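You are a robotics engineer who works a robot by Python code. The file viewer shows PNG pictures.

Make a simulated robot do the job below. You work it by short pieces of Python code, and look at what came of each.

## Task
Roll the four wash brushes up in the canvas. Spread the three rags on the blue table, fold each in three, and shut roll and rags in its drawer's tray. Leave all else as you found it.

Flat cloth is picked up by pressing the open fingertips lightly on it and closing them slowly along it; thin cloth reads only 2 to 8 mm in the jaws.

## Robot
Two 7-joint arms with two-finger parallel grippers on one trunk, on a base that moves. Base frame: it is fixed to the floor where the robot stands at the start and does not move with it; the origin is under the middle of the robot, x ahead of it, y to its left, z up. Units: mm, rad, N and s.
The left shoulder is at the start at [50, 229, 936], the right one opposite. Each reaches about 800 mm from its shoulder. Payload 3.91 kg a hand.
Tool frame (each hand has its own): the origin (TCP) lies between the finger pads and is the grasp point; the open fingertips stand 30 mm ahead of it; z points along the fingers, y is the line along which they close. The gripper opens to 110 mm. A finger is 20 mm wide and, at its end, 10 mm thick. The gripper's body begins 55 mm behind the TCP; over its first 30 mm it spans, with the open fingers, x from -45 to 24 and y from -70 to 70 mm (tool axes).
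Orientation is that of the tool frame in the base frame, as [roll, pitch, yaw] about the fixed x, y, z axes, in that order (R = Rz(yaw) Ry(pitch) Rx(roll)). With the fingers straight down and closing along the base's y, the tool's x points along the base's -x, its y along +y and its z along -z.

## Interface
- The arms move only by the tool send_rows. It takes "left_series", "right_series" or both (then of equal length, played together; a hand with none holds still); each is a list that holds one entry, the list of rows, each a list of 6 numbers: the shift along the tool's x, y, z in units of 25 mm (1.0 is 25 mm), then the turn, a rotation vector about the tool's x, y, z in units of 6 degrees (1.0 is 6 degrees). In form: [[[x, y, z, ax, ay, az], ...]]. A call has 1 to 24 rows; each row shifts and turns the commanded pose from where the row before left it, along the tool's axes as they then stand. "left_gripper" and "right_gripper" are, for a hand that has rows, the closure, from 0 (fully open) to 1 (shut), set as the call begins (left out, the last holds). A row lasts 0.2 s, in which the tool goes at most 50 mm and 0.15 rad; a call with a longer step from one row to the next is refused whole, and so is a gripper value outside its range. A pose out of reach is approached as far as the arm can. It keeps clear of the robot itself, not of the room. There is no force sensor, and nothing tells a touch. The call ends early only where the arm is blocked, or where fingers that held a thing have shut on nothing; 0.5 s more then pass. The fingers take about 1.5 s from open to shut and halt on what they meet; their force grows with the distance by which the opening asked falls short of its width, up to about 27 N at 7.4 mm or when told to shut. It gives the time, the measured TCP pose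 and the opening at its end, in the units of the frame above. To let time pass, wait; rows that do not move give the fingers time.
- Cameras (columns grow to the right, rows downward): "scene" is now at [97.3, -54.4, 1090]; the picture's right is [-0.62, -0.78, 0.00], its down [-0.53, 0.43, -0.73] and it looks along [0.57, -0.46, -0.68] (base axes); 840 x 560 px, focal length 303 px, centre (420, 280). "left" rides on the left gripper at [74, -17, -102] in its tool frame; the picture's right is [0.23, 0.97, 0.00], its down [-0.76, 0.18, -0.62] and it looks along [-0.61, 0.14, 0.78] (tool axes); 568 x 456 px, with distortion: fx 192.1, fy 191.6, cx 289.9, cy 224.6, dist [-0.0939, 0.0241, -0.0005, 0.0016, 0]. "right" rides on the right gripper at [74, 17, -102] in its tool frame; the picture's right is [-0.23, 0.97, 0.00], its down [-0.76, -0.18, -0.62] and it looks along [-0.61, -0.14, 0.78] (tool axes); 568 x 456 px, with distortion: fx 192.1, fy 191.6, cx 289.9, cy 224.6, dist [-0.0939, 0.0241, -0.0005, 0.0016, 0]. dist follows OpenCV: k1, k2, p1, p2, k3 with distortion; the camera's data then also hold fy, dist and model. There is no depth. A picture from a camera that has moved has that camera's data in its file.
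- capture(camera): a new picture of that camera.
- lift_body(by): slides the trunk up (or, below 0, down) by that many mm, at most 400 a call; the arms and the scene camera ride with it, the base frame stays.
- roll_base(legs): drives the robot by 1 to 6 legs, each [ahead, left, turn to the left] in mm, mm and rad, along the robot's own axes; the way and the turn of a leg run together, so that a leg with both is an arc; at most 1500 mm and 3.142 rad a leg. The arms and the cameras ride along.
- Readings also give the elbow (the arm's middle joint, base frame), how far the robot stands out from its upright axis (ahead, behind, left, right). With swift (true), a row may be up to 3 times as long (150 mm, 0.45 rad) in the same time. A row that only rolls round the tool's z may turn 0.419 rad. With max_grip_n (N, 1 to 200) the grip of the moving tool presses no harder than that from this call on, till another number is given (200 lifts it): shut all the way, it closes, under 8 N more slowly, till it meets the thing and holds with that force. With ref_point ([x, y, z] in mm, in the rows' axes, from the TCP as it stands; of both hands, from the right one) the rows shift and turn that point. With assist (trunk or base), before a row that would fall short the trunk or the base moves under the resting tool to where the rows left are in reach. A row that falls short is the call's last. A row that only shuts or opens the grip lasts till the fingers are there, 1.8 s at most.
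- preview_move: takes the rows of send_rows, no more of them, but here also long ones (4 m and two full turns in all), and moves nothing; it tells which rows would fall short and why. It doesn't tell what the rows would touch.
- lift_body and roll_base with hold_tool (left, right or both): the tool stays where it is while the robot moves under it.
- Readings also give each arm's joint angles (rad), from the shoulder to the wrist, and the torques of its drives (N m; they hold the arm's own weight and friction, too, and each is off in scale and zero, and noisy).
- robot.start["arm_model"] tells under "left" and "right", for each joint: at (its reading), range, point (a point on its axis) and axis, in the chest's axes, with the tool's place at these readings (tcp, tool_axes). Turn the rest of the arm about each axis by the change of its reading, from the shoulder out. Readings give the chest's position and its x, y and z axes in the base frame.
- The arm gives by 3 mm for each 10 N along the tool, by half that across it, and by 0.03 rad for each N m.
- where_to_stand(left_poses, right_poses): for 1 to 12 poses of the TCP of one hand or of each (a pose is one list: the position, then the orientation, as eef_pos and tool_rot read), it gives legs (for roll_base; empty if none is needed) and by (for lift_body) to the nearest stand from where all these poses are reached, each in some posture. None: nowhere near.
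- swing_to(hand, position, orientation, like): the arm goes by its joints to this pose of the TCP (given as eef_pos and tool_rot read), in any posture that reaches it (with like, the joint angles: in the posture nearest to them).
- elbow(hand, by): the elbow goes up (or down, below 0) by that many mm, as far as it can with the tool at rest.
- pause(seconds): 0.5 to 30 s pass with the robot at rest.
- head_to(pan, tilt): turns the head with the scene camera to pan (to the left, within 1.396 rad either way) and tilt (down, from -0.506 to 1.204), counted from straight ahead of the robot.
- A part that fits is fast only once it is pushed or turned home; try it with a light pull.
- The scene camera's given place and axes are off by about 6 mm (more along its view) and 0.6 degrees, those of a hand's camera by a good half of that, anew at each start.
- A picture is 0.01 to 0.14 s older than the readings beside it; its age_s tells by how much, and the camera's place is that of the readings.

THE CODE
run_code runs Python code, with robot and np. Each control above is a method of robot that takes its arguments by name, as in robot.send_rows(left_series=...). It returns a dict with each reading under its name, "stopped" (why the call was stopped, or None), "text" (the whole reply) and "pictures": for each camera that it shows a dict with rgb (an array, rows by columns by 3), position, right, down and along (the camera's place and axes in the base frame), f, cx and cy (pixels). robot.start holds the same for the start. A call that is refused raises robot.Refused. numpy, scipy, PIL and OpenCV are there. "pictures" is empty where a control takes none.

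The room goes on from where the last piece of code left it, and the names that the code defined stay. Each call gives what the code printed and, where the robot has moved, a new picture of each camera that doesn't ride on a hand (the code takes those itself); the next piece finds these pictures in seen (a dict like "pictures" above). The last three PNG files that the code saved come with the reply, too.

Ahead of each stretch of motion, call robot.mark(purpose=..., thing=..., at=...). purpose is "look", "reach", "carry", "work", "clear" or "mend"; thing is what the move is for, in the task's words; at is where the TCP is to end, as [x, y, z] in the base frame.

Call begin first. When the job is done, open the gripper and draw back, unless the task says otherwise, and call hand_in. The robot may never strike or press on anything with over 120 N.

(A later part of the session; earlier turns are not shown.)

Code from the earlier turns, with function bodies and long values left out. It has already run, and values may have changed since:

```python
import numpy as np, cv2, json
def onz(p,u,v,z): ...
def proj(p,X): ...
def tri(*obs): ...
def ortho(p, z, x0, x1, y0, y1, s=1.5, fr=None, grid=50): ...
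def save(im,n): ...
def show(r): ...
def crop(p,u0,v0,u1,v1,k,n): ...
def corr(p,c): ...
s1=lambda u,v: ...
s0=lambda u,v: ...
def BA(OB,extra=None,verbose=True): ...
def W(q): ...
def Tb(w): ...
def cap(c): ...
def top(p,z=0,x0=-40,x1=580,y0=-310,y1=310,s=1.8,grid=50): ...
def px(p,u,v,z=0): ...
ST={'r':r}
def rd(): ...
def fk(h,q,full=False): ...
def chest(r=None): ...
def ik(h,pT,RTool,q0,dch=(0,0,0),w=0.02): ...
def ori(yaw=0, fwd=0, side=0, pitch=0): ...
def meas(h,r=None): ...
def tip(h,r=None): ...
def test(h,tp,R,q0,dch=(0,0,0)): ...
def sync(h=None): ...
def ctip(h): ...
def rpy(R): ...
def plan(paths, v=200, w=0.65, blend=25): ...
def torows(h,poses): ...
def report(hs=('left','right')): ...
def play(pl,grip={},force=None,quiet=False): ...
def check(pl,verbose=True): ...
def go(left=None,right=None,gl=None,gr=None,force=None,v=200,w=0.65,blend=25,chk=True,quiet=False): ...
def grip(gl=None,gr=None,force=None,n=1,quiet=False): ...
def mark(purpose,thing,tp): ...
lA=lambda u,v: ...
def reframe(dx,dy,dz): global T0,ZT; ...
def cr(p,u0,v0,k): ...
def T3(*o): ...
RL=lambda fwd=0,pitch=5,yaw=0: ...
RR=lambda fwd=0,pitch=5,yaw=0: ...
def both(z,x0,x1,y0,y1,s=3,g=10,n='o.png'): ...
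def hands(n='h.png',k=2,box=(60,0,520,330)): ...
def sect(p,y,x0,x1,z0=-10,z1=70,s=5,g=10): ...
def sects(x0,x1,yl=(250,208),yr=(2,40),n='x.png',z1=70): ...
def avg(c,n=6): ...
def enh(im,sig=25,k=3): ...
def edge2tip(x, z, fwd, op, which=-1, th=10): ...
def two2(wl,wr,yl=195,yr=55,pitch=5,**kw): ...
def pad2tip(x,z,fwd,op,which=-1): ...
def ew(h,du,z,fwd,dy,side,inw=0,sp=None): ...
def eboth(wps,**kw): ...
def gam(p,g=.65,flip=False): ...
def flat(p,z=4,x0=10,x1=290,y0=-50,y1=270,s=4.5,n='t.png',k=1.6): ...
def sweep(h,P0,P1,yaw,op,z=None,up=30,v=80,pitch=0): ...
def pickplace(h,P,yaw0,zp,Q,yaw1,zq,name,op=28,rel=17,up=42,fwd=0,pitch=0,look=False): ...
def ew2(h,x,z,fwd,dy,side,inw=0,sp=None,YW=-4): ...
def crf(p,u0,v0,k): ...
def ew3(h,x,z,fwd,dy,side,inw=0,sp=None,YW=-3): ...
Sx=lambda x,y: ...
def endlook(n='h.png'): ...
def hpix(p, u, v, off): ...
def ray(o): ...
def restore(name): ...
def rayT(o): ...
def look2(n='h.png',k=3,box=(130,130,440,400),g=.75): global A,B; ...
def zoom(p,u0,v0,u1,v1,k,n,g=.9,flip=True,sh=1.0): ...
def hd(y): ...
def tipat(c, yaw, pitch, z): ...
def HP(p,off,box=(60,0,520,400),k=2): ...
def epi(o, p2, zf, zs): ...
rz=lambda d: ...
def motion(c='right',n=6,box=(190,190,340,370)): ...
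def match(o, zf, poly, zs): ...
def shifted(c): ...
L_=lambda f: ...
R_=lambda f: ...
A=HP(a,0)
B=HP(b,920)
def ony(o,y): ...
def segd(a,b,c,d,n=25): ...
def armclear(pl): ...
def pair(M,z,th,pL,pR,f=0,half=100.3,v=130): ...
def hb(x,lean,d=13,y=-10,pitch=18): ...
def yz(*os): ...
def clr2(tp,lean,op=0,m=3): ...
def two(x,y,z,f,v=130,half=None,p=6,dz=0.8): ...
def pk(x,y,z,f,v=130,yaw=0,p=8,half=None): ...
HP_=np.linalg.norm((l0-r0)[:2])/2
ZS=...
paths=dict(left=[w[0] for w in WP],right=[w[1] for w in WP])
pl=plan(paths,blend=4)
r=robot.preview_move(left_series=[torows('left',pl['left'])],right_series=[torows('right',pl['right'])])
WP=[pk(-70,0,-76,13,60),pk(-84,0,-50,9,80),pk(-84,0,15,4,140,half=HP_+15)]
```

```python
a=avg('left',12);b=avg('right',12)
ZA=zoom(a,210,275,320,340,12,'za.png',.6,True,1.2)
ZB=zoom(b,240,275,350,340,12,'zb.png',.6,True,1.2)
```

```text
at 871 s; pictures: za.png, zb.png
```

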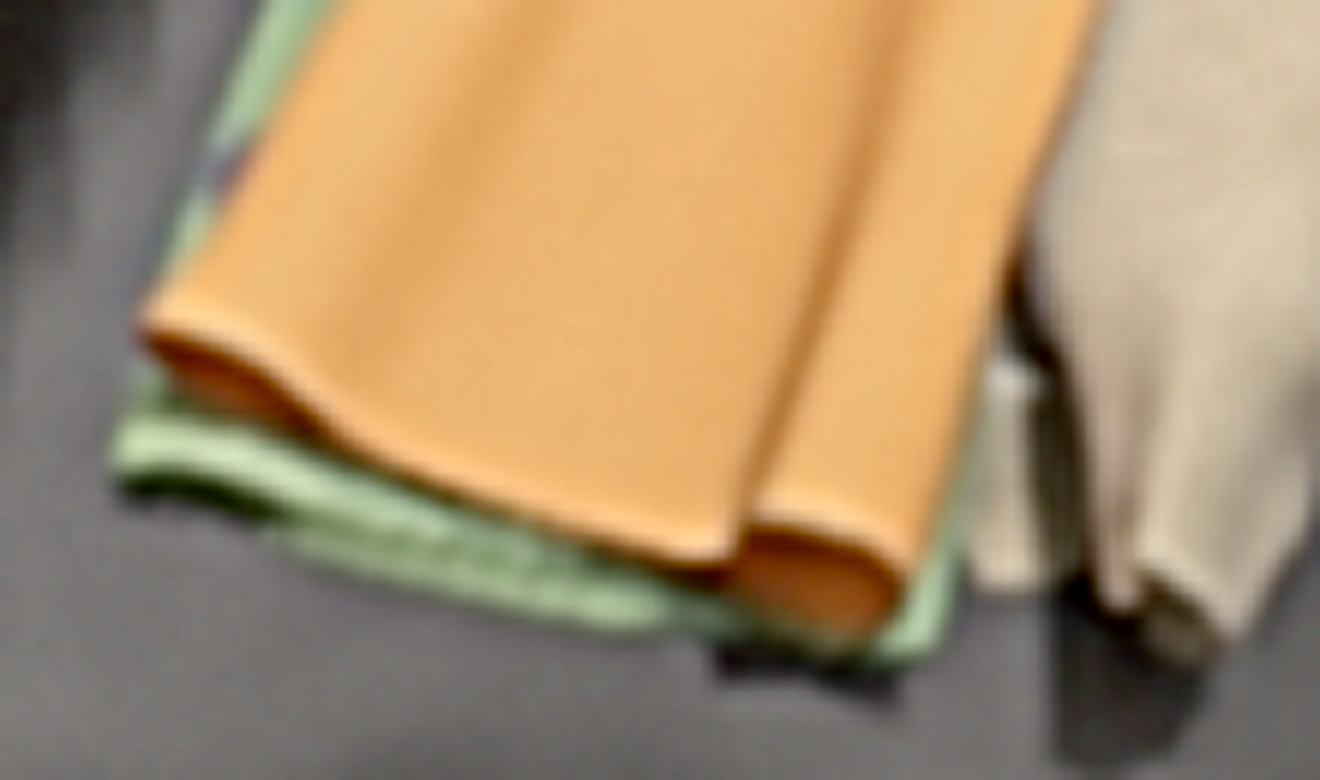

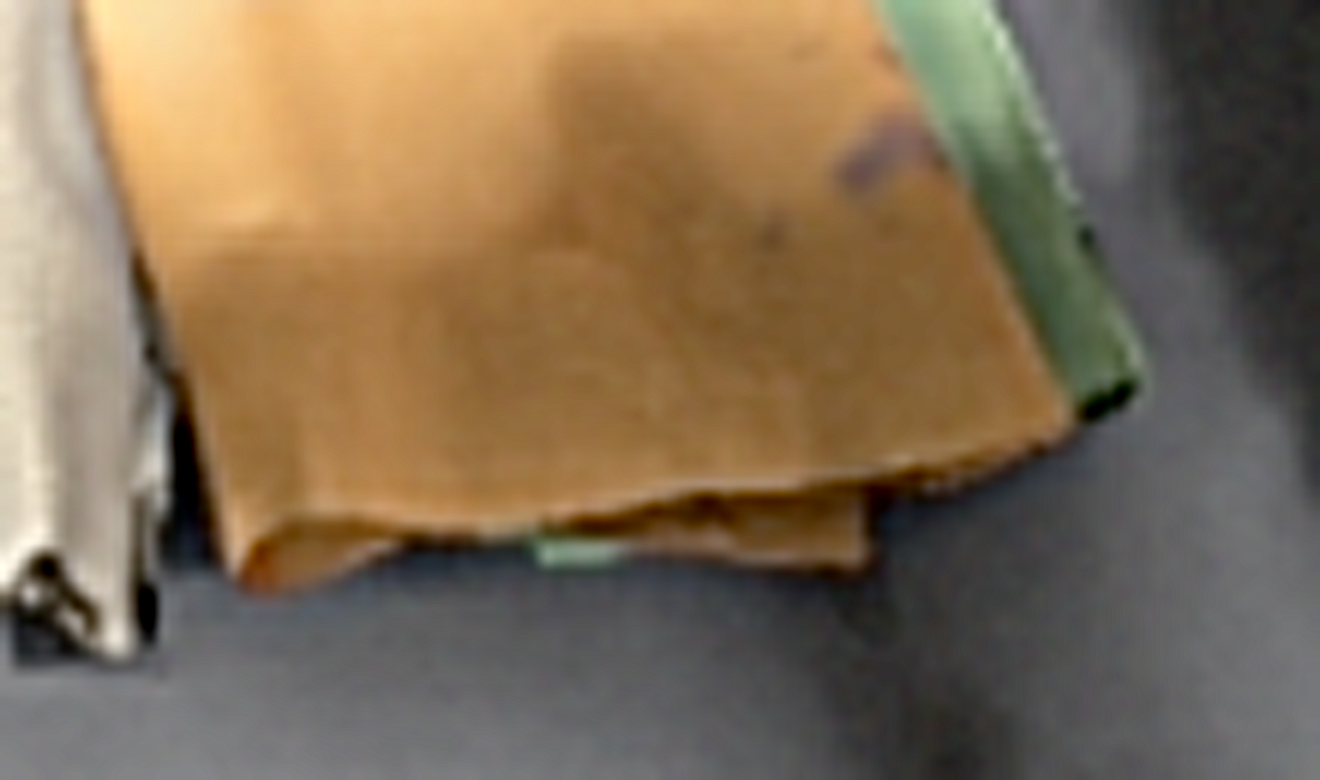

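```python
print('R bottom edge',px(*ZB(865,570),-111).round(),'top far',px(*ZB(1075,420),-104).round(),'nose',px(*ZB(240,580),-103).round(),'green far',px(*ZB(1140,385),-111).round())
print('L top far',px(*ZA(140,330),-95).round(),'valley',px(*ZA(725,555),-104).round(),'nose',px(*ZA(910,585),-100).round(),'green',px(*ZA(115,465),-111).round(),px(*ZA(935,645),-112).round())
print('L bulge top',[ony(ZA(790,510),y) for y in (118,122,126)],'bulge bottom',[ony(ZA(840,640),y) for y in (118,122,126)])
S=avg('scene',8);ZS=zoom(S,340,345,500,410,10,'zs.png',.8,False,1.0)
```

```text
R bottom edge [ -36. -125. -111.] top far [  -9. -117. -104.] nose [-101. -115. -103.] green far [   3. -112. -111.]
L top far [ -5. 115. -95.] valley [ -72.  121. -104.] nose [ -91.  122. -100.] green [  -2.  124. -111.] [ -94.  123. -112.]
L bulge top [array([-78., 118., -96.]), array([-80., 122., -86.]), array([-81., 126., -76.])] bulge bottom [array([ -82.,  118., -130.]), array([ -84.,  122., -119.]), array([ -85.,  126., -107.])]
at 871 s; pictures: zs.png
```

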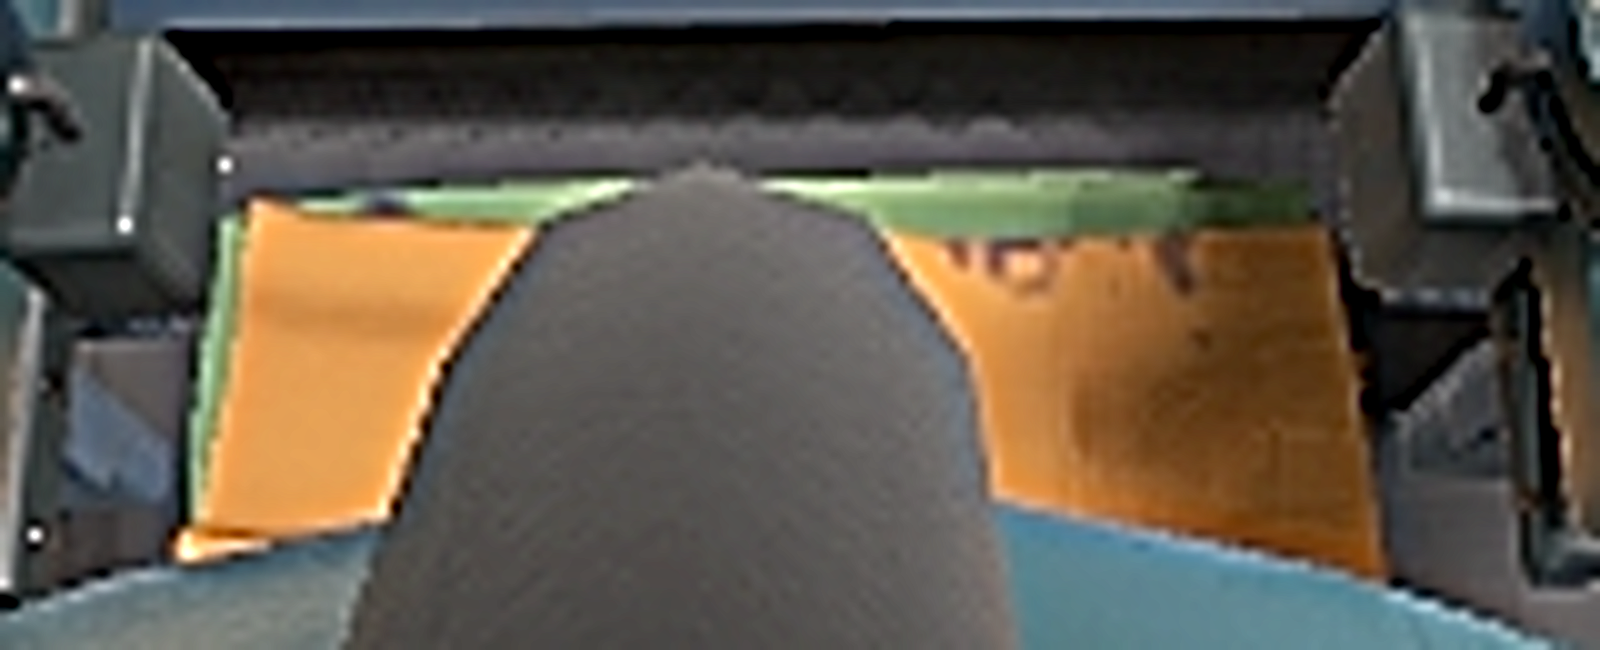

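```python
print('R nose',[ony(ZB(240,580),y) for y in (-114,-117,-120)],'top',[ony(ZB(320,520),y) for y in (-114,-117,-120)],'valley',[ony(ZB(440,535),y) for y in (-114,-117,-120)])
print('R roll end',[px(*ZB(u,v),z).round() for u,v,z in [(45,560,-92),(120,650,-110),(160,400,-108),(130,250,-103)]],'orange nose line',[px(*ZB(u,v),-101).round() for u,v in [(195,400),(140,250),(85,20)]])
print('L nose line',[px(*ZA(u,v),-98).round() for u,v in [(915,560),(985,350),(1030,190),(1095,10)]],'valley',[px(*ZA(u,v),-103).round() for u,v in [(745,490),(810,300),(880,50)]])
print('L roll',[px(*ZA(u,v),z).round() for u,v,z in [(1130,560,-92),(1090,480,-100),(1035,220,-100)]])
for w in ((-82,-100,0),(-95,-102,-3),(-105,-88,-3),(-118,-84,-6)): print(w,clr2(w[:2],w[2],26))
```

```text
R nose [array([-101., -114., -105.]), array([-102., -117.,  -97.]), array([-102., -120.,  -89.])] top [array([ -93., -114.,  -93.]), array([ -94., -117.,  -86.]), array([ -94., -120.,  -78.])] valley [array([ -80., -114., -104.]), array([ -81., -117.,  -96.]), array([ -82., -120.,  -88.])]
R roll end [array([-120., -113.,  -92.]), array([-114., -117., -110.]), array([-106.,  -91., -108.]), array([-107.,  -76., -103.])] orange nose line [array([-103.,  -95., -101.]), array([-106.,  -77., -101.]), array([-109.,  -46., -101.])]
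L nose line [array([-92., 120., -98.]), array([-95.,  96., -98.]), array([-96.,  76., -98.]), array([-100.,   51.,  -98.])] valley [array([ -72.,  114., -103.]), array([ -74.,   92., -103.]), array([ -75.,   58., -103.])]
L roll [array([-113.,  118.,  -92.]), array([-108.,  107., -100.]), array([ -97.,   79., -100.])]
(-82, -100, 0) [12. 20. 37. 42.]
(-95, -102, -3) [20. 15. 35. 30.]
(-105, -88, -3) [30. 27. 25. 21.]
(-118, -84, -6) [39. 24. 13. 12.]
at 871 s; pictures: none, as the robot has not moved
```

```python
pl_=tipat((174,256),-91,8,24);pr_=tipat((170,38),89,8,25)
mark('reach','cream rag',pr_)
go(left=[((-55,135,55),RL(4,8)),(pl_+[-30,-8,30],RL(5,8,-1)),(pl_,None,90)],right=[((-55,-90,55),RR(4,8)),(pr_+[-30,-8,30],RR(5,8,-1)),(pr_,None,90)],gl=35,gr=35)
a,b=look2('h.png',3,(150,190,450,390))
```

```text
left tip [173.  245.9  25.4] dev [-0.9 -0.2  0. ] ang 0.4 open 34.8 q [ 1.37  0.7  -1.8   1.25  1.62 -1.04 -1.06]
  right tip [169.3  48.1  27.6] dev [-0.9  0.2  1.2] ang 0.2 open 35.1 q [ 1.28 -0.02 -1.64  0.87  1.4  -1.18 -0.65]
at 873 s; pictures: scene, h.png
```

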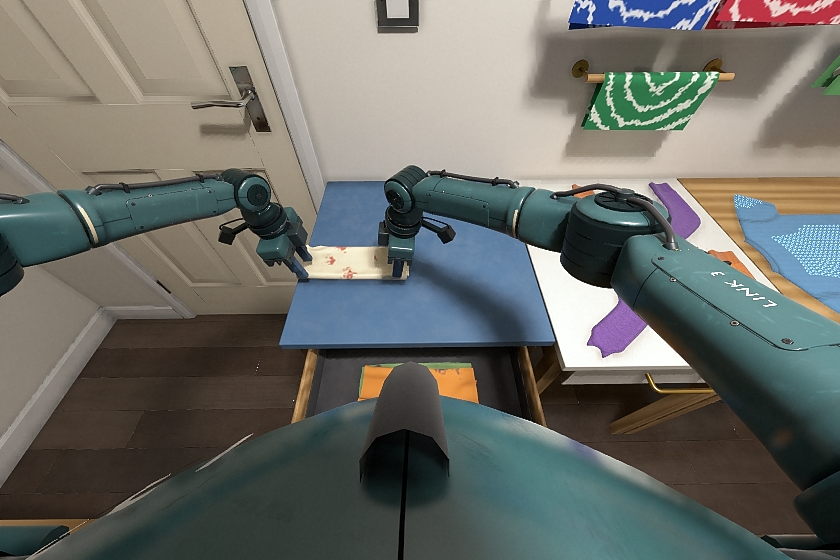

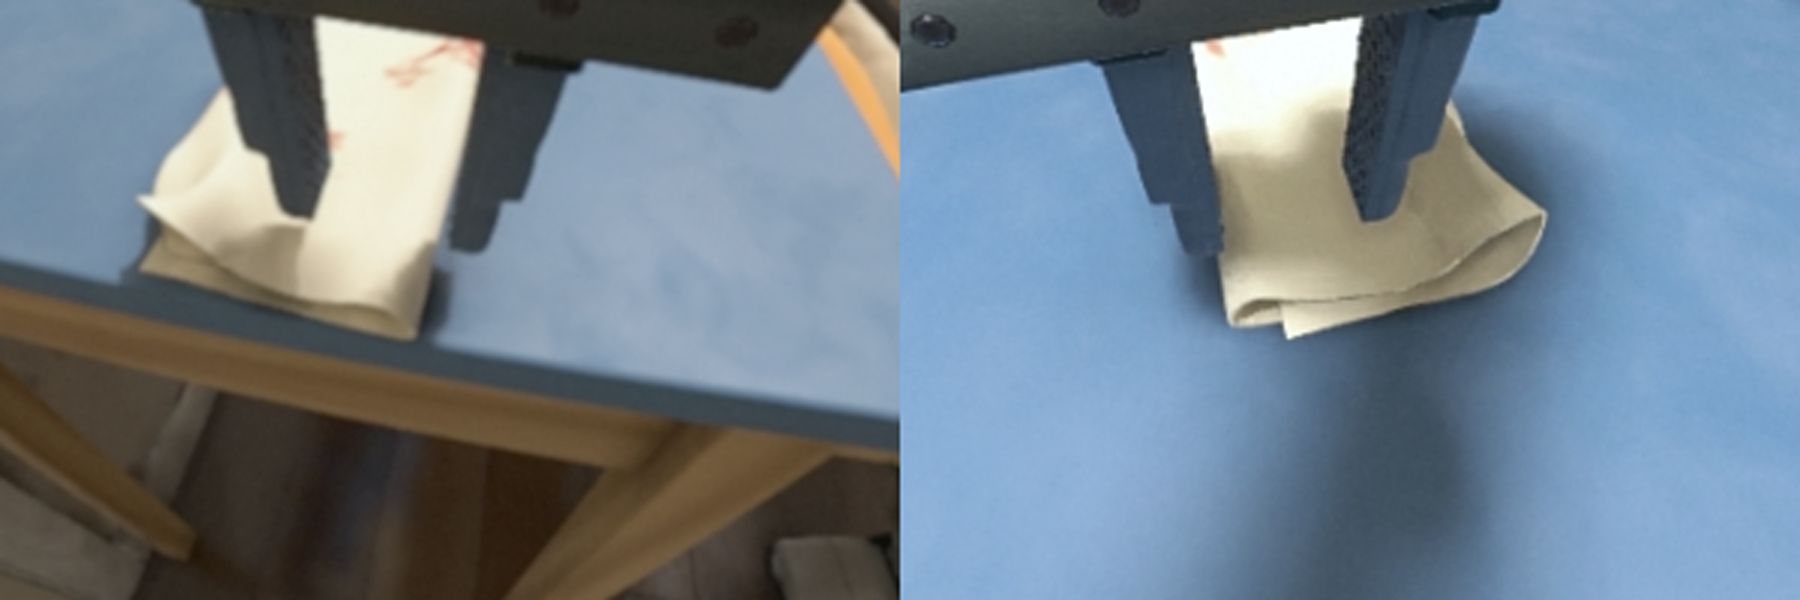

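```python
look2()
print(tip('left'), tip('right'))
```

```text
[172.95 245.91  25.41] [169.31  48.13  27.6 ]
at 873 s; pictures: h.png
```

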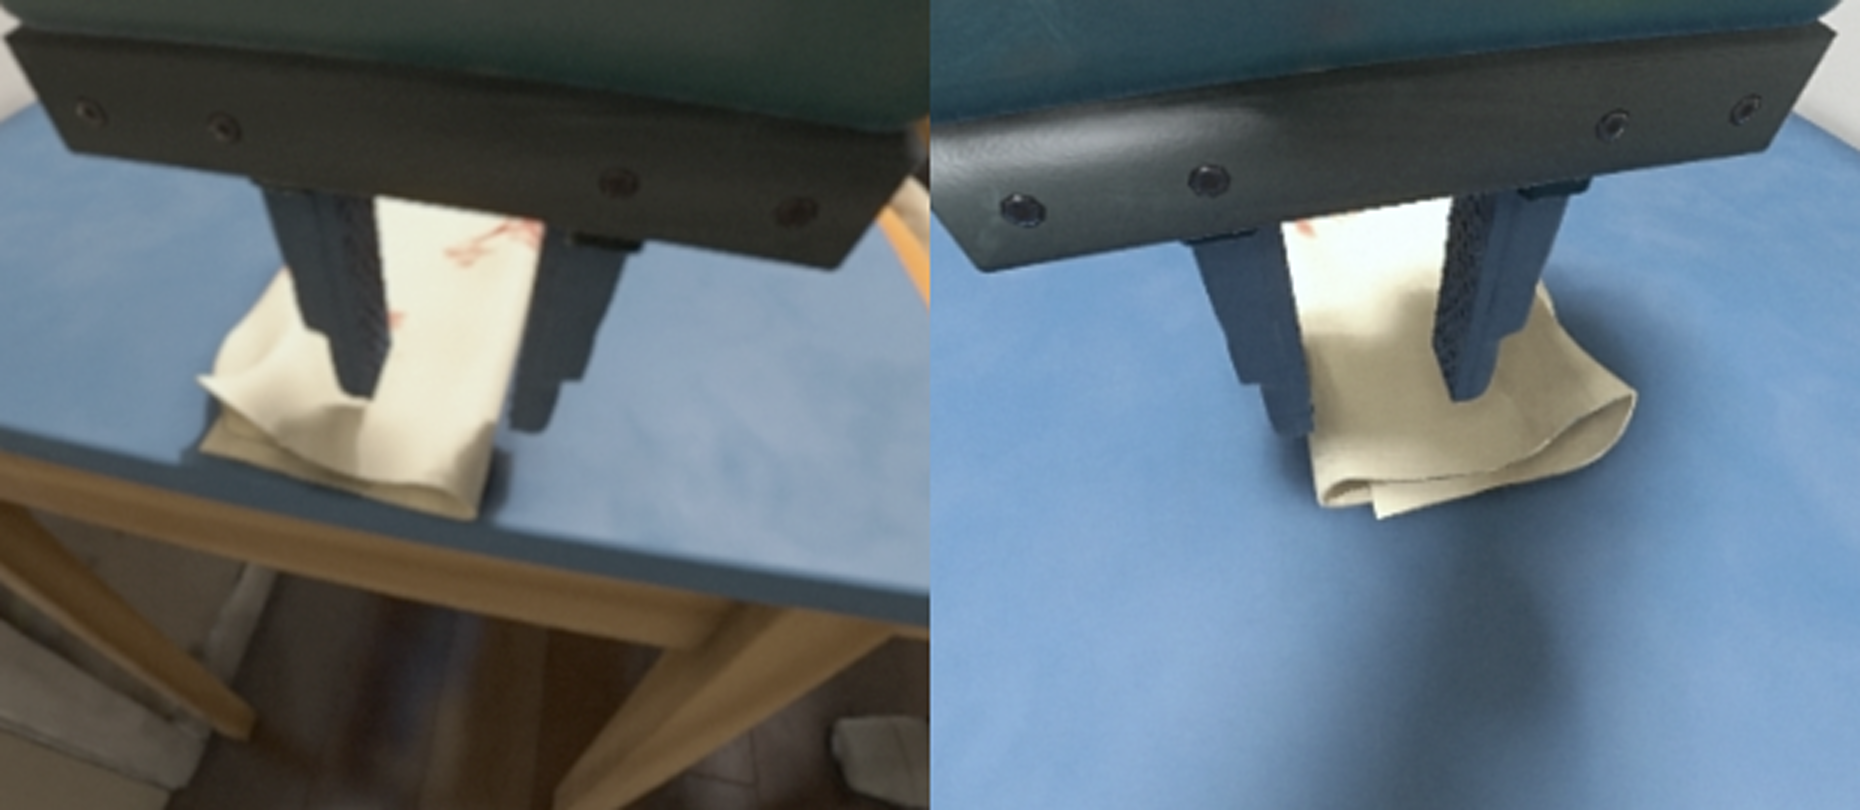

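```python
a,b=look2()
def hp(p,uv,z): 
    return px(p,uv[0],uv[1],z).round(1)
try:
    for uv in [(476,515),(490,450),(505,380),(520,300),(535,230)]:
        print('L',uv,A(*uv) if False else '', )
except Exception as e: print(e)
```

```text
L (476, 515) 
L (490, 450) 
L (505, 380) 
L (520, 300) 
L (535, 230) 
at 873 s; pictures: h.png
```

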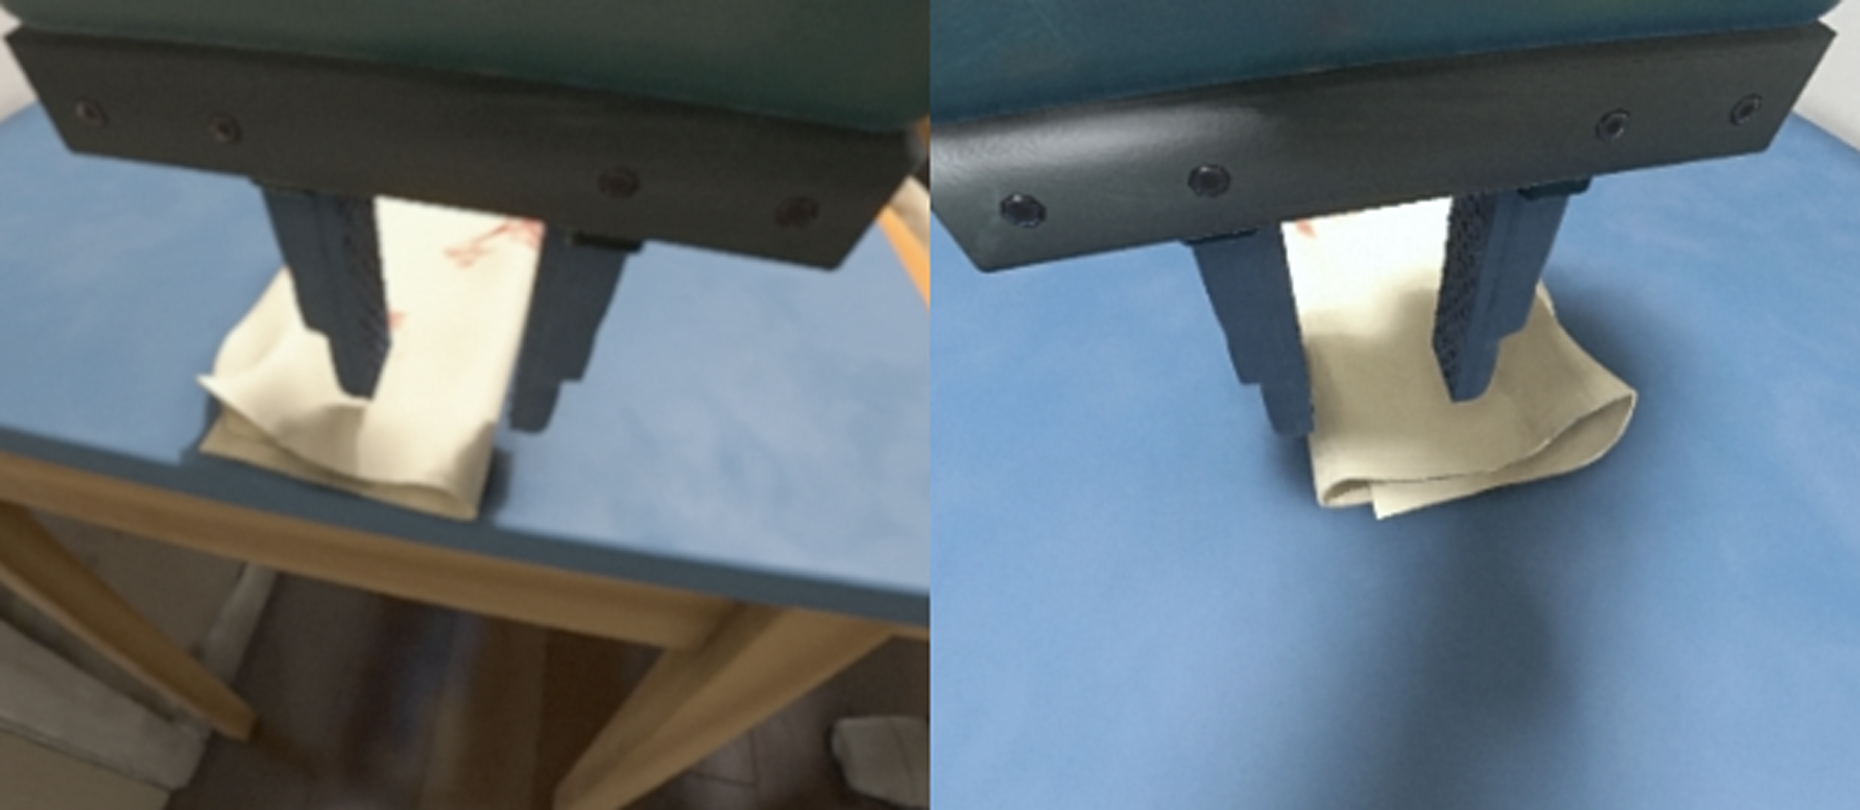

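```python
for z in (0,6,12):
    print('z',z)
    print(' L',[px(*A(u,v),z).round(0).tolist()[:2] for u,v in [(476,515),(490,450),(505,380),(520,300),(535,230),(200,450)]])
    print(' R',[px(*B(u,v),z).round(0).tolist()[:2] for u,v in [(1320,500),(1311,440),(1300,350),(1285,230),(1378,517),(1372,485),(1635,395)]])
print(ST['r'].keys())
print(HP_)
```

```text
z 0
 L [[161.0, 270.0], [160.0, 249.0], [159.0, 222.0], [159.0, 182.0], [157.0, 136.0], [248.0, 265.0]]
 R [[153.0, 33.0], [154.0, 53.0], [156.0, 90.0], [160.0, 161.0], [167.0, 25.0], [168.0, 34.0], [263.0, 47.0]]
z 6
 L [[160.0, 273.0], [160.0, 253.0], [159.0, 227.0], [158.0, 189.0], [157.0, 144.0], [244.0, 268.0]]
 R [[152.0, 30.0], [153.0, 49.0], [155.0, 84.0], [160.0, 152.0], [166.0, 22.0], [167.0, 31.0], [258.0, 43.0]]
z 12
 L [[160.0, 276.0], [159.0, 257.0], [158.0, 232.0], [158.0, 195.0], [156.0, 153.0], [240.0, 271.0]]
 R [[152.0, 27.0], [153.0, 45.0], [155.0, 79.0], [159.0, 144.0], [165.0, 19.0], [166.0, 28.0], [253.0, 40.0]]
dict_keys(['stopped', 'text', 'time_s', 'left_eef_pos', 'left_tool_rot', 'left_gripper_width', 'left_joint angles', 'left_joint torques', 'left_elbow', 'right_eef_pos', 'right_tool_rot', 'right_gripper_width', 'right_joint angles', 'right_joint torques', 'right_elbow', "left joints allow a turn about the tool's z of", "right joints allow a turn about the tool's z of", 'trunk travel left (down, up)', 'robot x, y, heading', 'stands out', 'chest position', 'chest axes', 'head pan, tilt', 'pictures'])
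97.67174066336653
at 873 s; pictures: none, as the robot has not moved
```

```python
tl=tipat((173.5,256),-91,8,-0.5);tr=tipat((167,38),89,8,0.5)
mark('reach','cream rag',tl)
go(left=[(tl,RL(5,8,-1),45)],right=[(tr,RR(5,8,-1),45)])
a,b=look2('h0.png')
```

```text
left tip [172.9 245.5   2.6] dev [-0.4 -0.6  1.7] ang 0.3 open 34.8 q [ 1.32  0.67 -1.79  1.2   1.61 -1.   -1.07]
  right tip [167.1  47.4   5. ] dev [-0.1 -0.5  3.1] ang 0.2 open 35.1 q [ 1.24 -0.04 -1.65  0.83  1.38 -1.14 -0.67]
at 874 s; pictures: scene, h0.png
```

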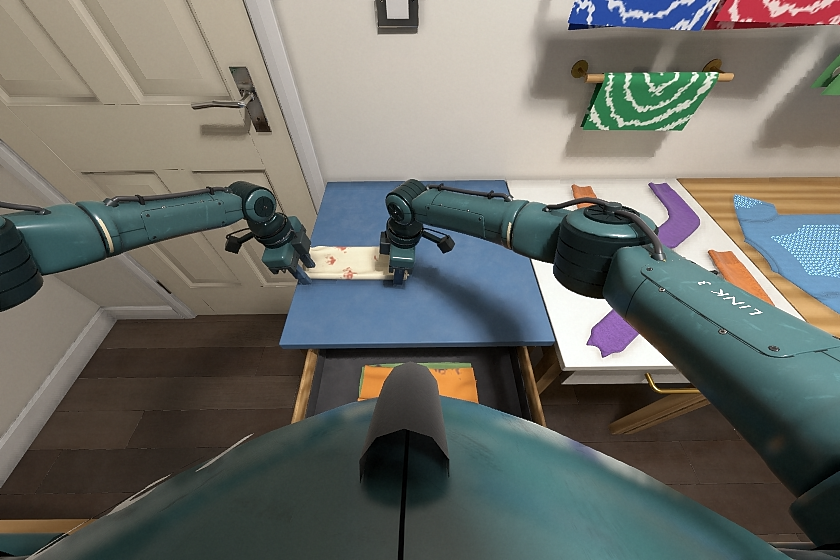

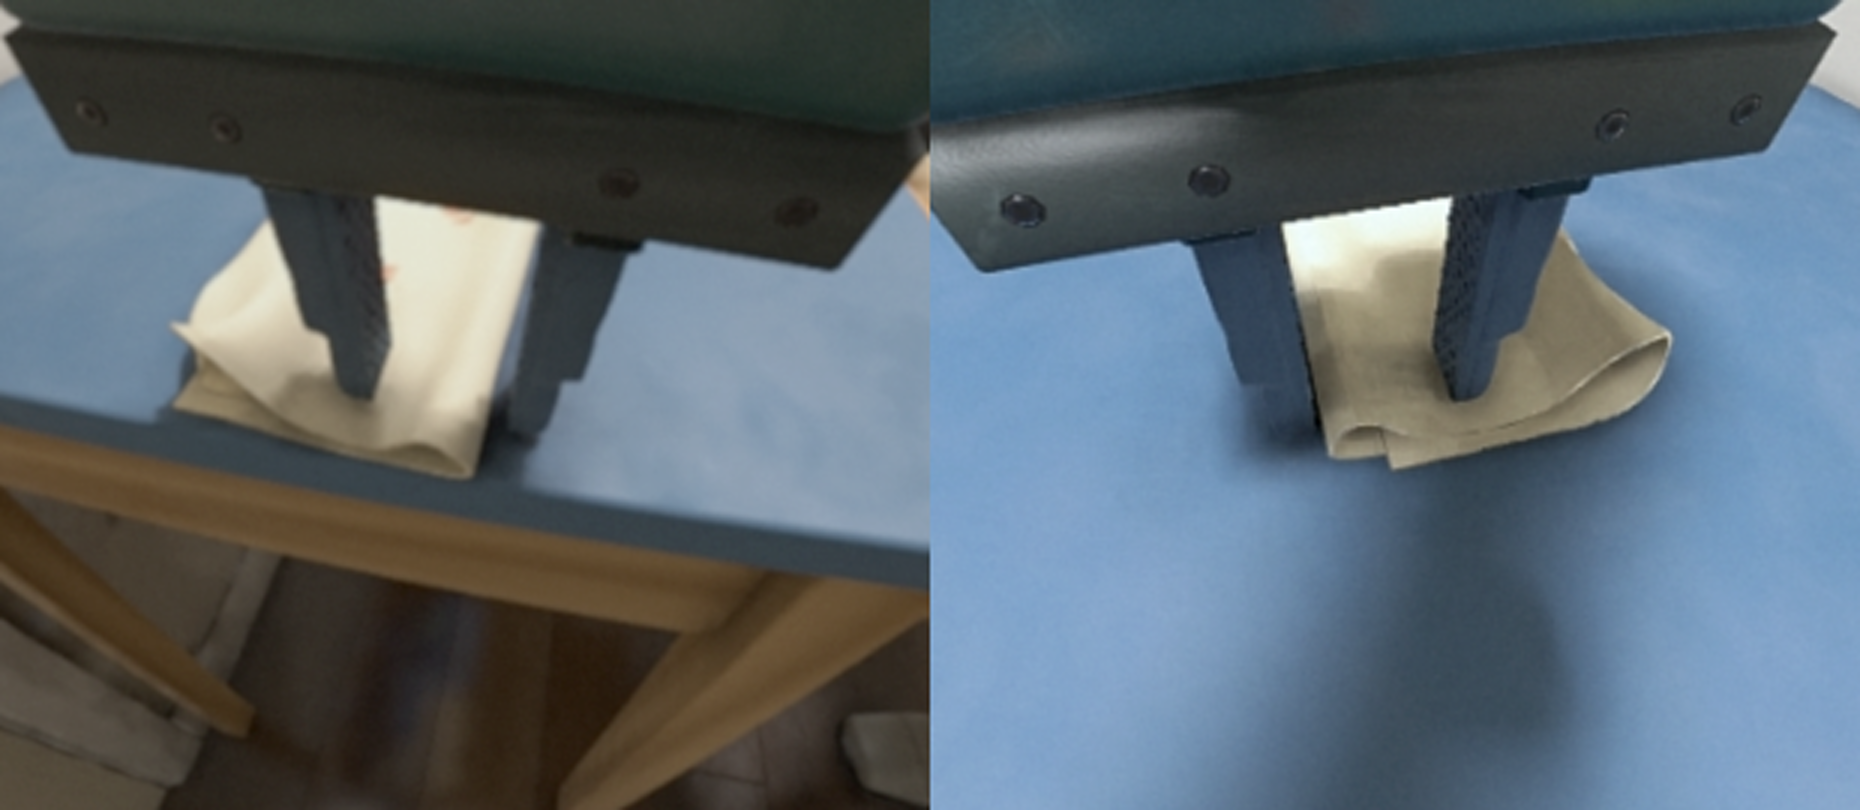

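```python
tl2=tl+[8.5,0,0];tr2=tr+[8.5,0,0.3]
mark('reach','cream rag',tl2)
go(left=[(tl2,RL(3,8,-1),12)],right=[(tr2,RR(3,8,-1),12)],gl=0,gr=0,force=20)
grip(0,0,20)
a,b=look2('h0.png')
```

```text
left tip [181.3 245.9   4.2] dev [-0.5 -0.2  3.4] ang 0.4 open 7.0 q [ 1.32  0.63 -1.77  1.11  1.65 -1.05 -1.13]
  right tip [175.4  48.2   5.4] dev [-0.3  0.3  3.2] ang 0.1 open 11.8 q [ 1.23 -0.1  -1.62  0.69  1.42 -1.17 -0.76]
  left tip [181.7 245.9   4.7] dev [-0.2 -0.2  3.8] ang 0.2 open 5.5 q [ 1.32  0.62 -1.77  1.1   1.66 -1.06 -1.13]
  right tip [175.6  48.4   5.4] dev [-0.1  0.5  3.2] ang 0.4 open 11.8 q [ 1.23 -0.09 -1.62  0.7   1.42 -1.16 -0.75]
at 876 s; pictures: scene, h0.png
```

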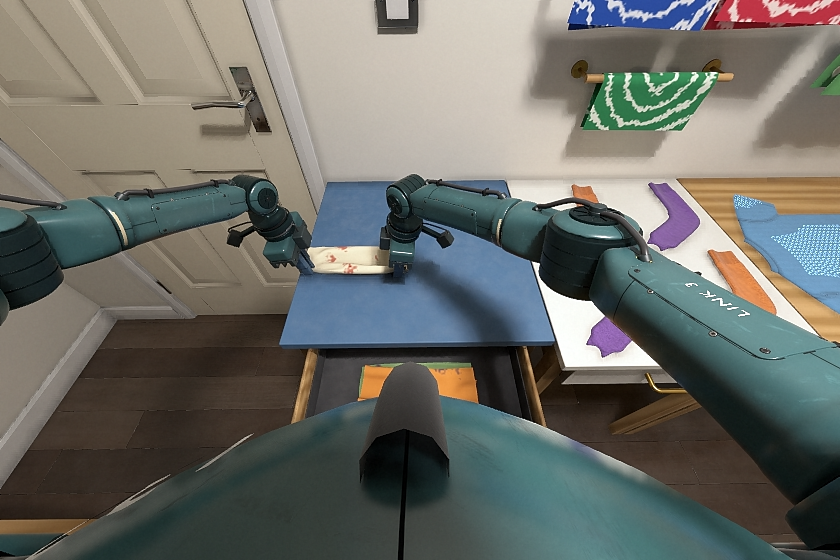

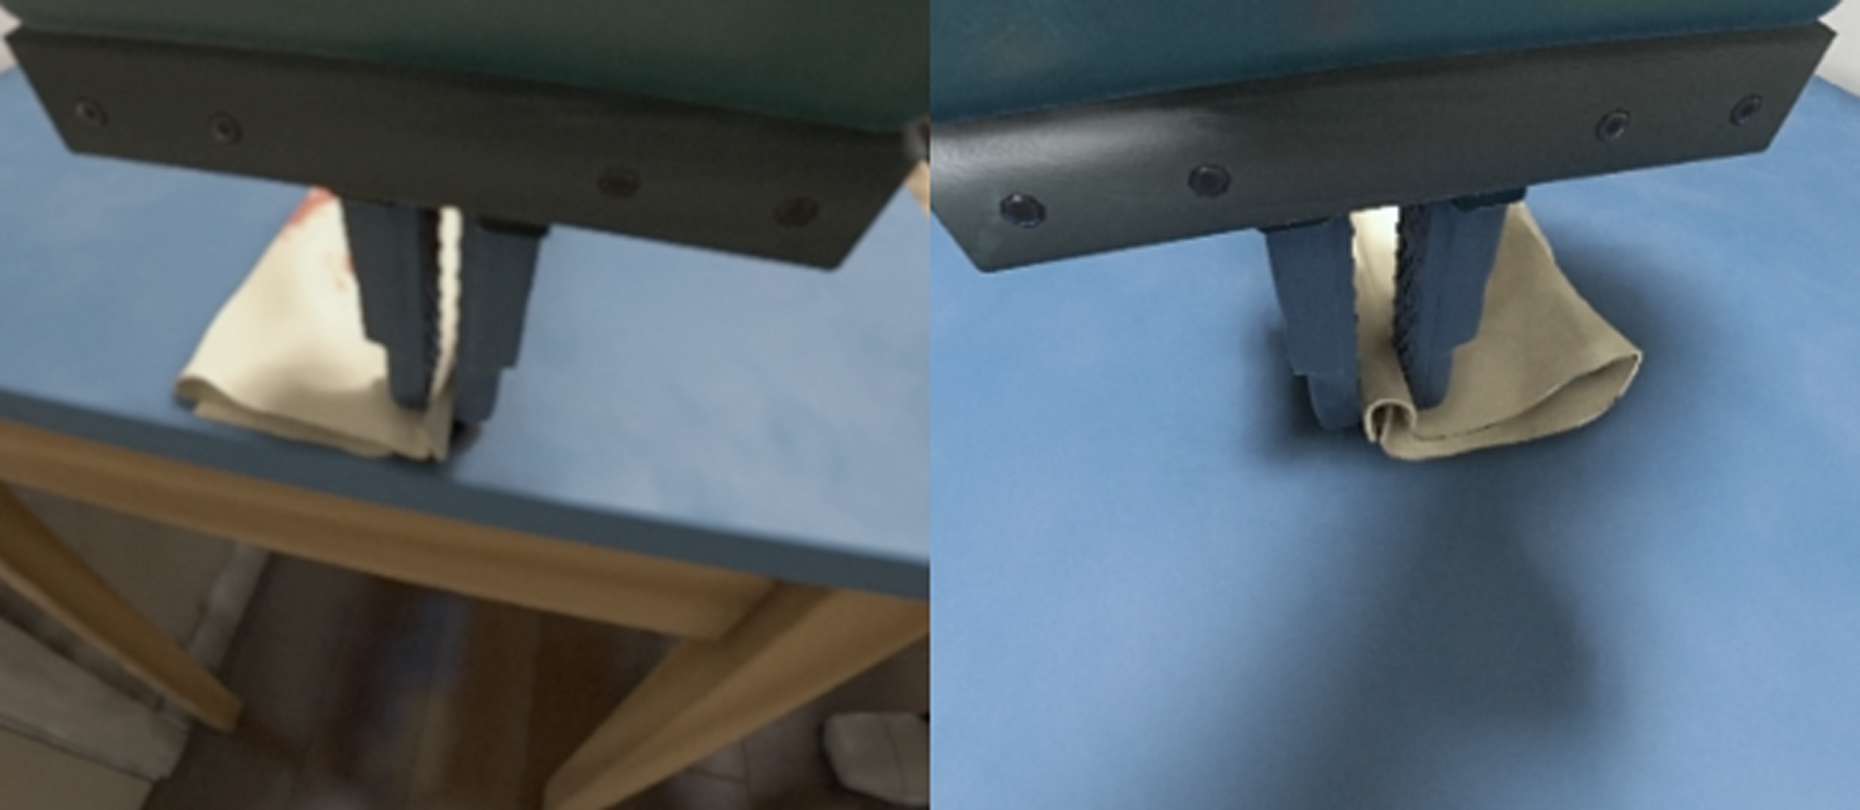

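```python
tl3=tl2+[0,0,2.2];tr3=tr2+[0,0,2.0]
mark('reach','cream rag',tl3)
go(left=[(tl3,RL(3,8,-1),4)],right=[(tr3,RR(3,8,-1),4)],gl=0,gr=0,force=24)
a,b=look2('h0.png',5,(200,190,400,320))
```

```text
left tip [181.7 245.9   6.5] dev [-0.1 -0.2  3.4] ang 0.4 open 4.1 q [ 1.32  0.63 -1.77  1.12  1.65 -1.06 -1.12]
  right tip [174.7  48.5   6.4] dev [-1.   0.6  2.3] ang 0.2 open 11.1 q [ 1.23 -0.09 -1.62  0.7   1.42 -1.17 -0.75]
at 877 s; pictures: scene, h0.png
```

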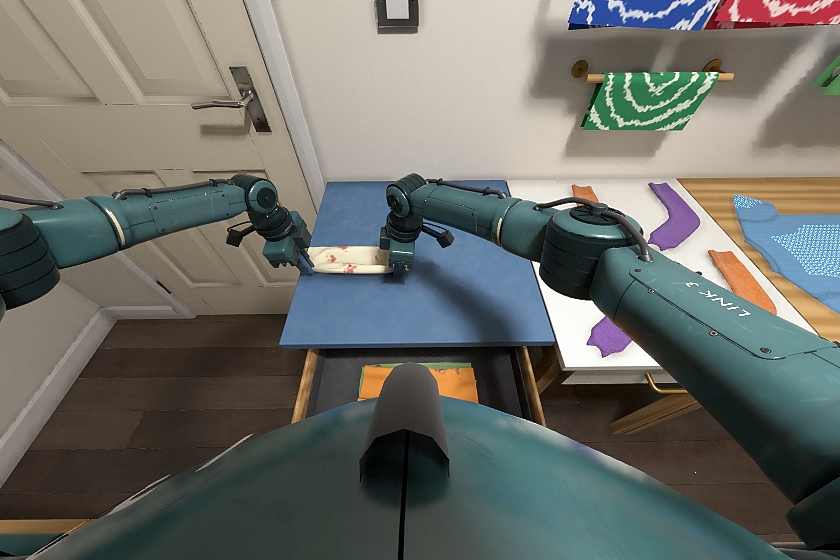

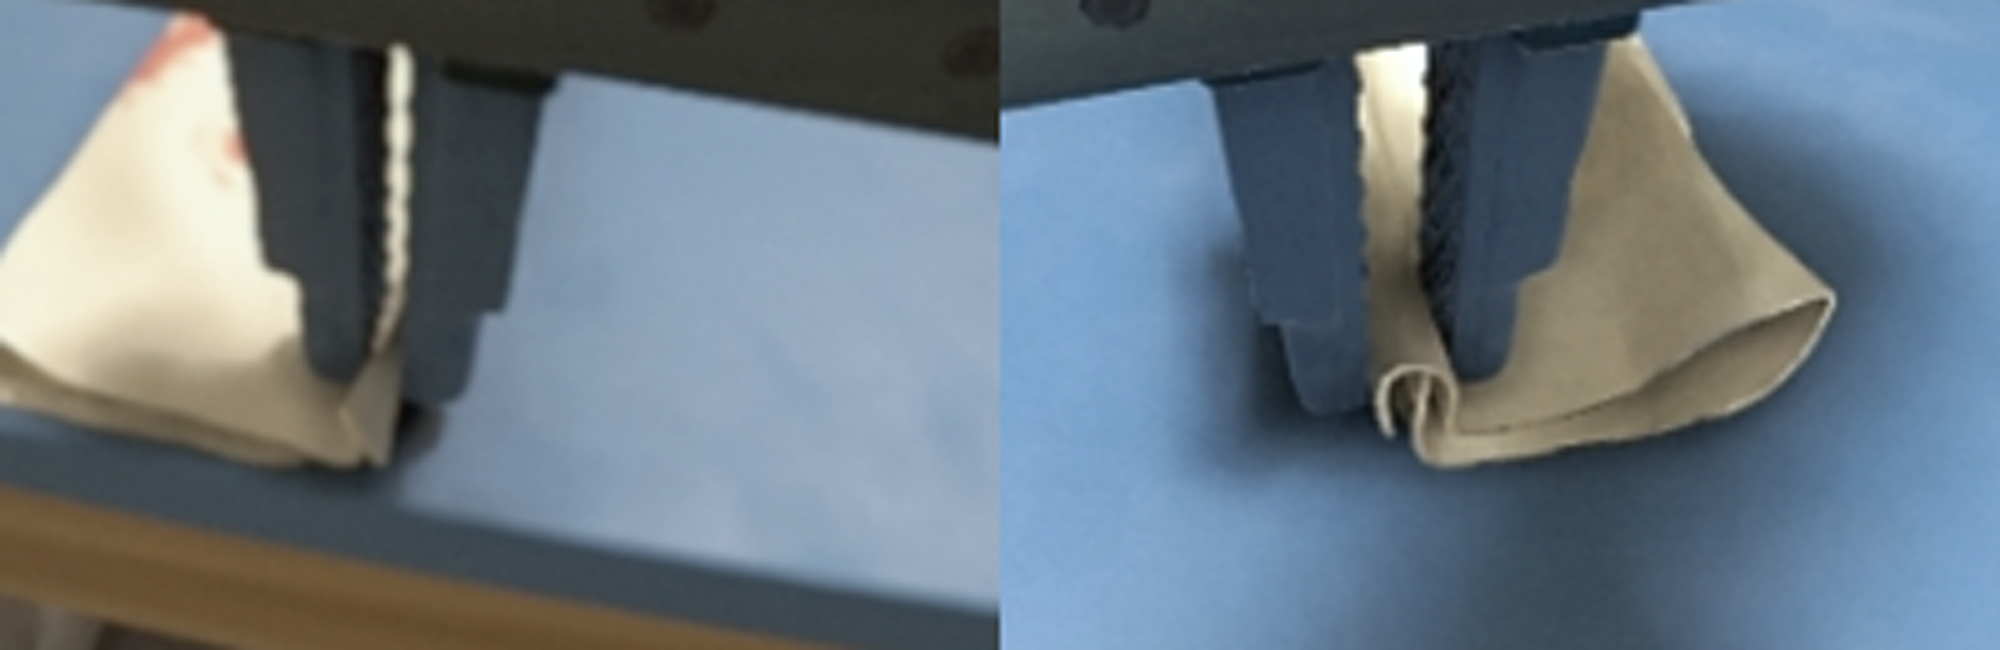

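```python
HP_=np.linalg.norm((ctip('left')-ctip('right'))[:2])/2;print(HP_,ctip('left'),ctip('right'))
mid=(ctip('left')+ctip('right'))/2
l,r_=pk(mid[0]-2,mid[1],22,5,30,-1.4)
mark('carry','cream rag',l[0])
go(left=[l],right=[r_],gl=0,gr=0,force=24)
a,b=look2('h0.png',5,(200,190,400,340))
```

```text
99.14659157936816 [181.83 246.1    3.09] [175.67  47.9    4.19]
  left tip [178.4 245.4  22.3] dev [-0.8 -0.7  0.3] ang 0.3 open 3.0 q [ 1.35  0.68 -1.77  1.21  1.61 -1.05 -1.08]
  right tip [174.   48.1  24.6] dev [-0.3  0.2  1.8] ang 0.0 open 10.7 q [ 1.28 -0.04 -1.66  0.84  1.43 -1.15 -0.65]
at 878 s; pictures: scene, h0.png
```

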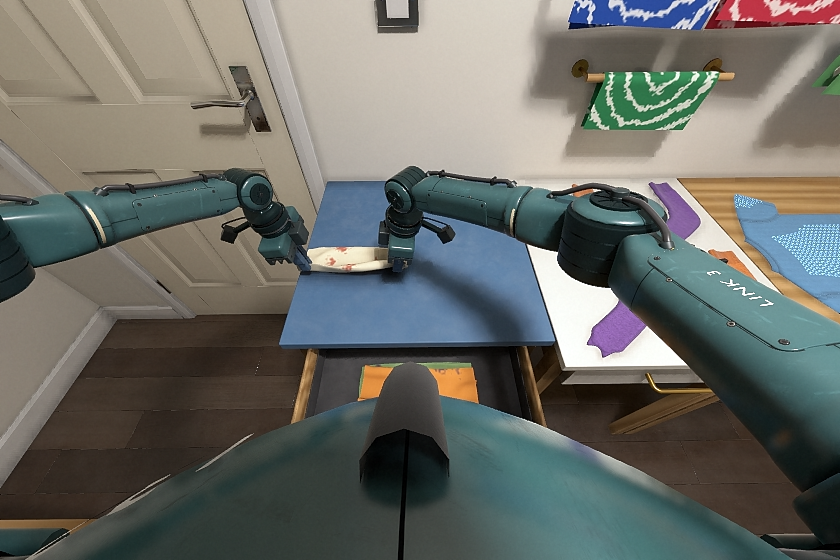

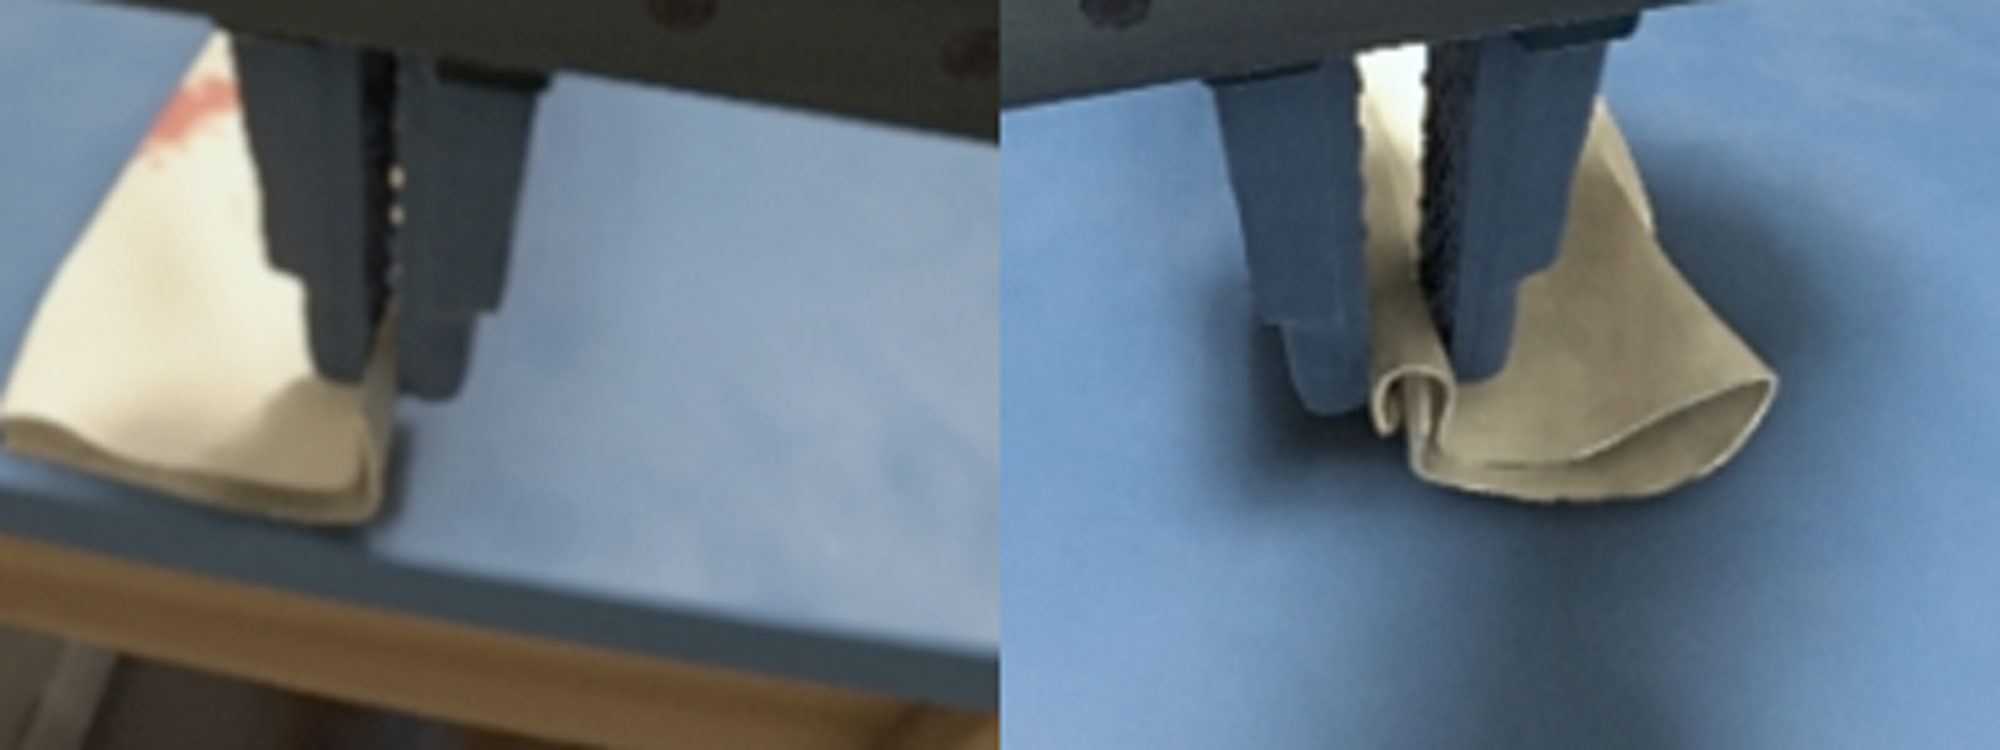

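```python
wp=[pk(155,147,48,8,90,-1.4),pk(115,140,85,12,130,-1),pk(40,60,88,14,150,0),pk(-32,0,75,16,130,0)]
L=[w[0] for w in wp];Rr=[w[1] for w in wp]
pl=plan({'left':L,'right':Rr});check(pl);print(armclear(pl).min(0))
mark('carry','cream rag',L[-1][0])
go(left=L,right=Rr)
a,b=look2('h0.png',3,(130,150,440,440))
```

```text
check left rows 12 worst 0.0 qend [ 1.35  0.73 -1.84  2.28  0.88 -1.26  0.1 ] q4min 1.33
check right rows 12 worst 0.0 qend [ 1.37  0.74 -1.85  2.28  0.89 -1.24  0.09] q4min 0.98
[260. 257. 222. 310. 311.]
  left tip [-33.1  98.9  75.4] dev [-1.1 -0.2  0.4] ang 0.4 open 3.0 q [ 1.39  0.73 -1.88  2.29  0.87 -1.23  0.13]
  right tip [-32.7 -99.   77.4] dev [-0.7  0.1  1.6] ang 0.4 open 10.7 q [ 1.38  0.74 -1.85  2.28  0.9  -1.24  0.09]
at 883 s; pictures: scene, h0.png
```

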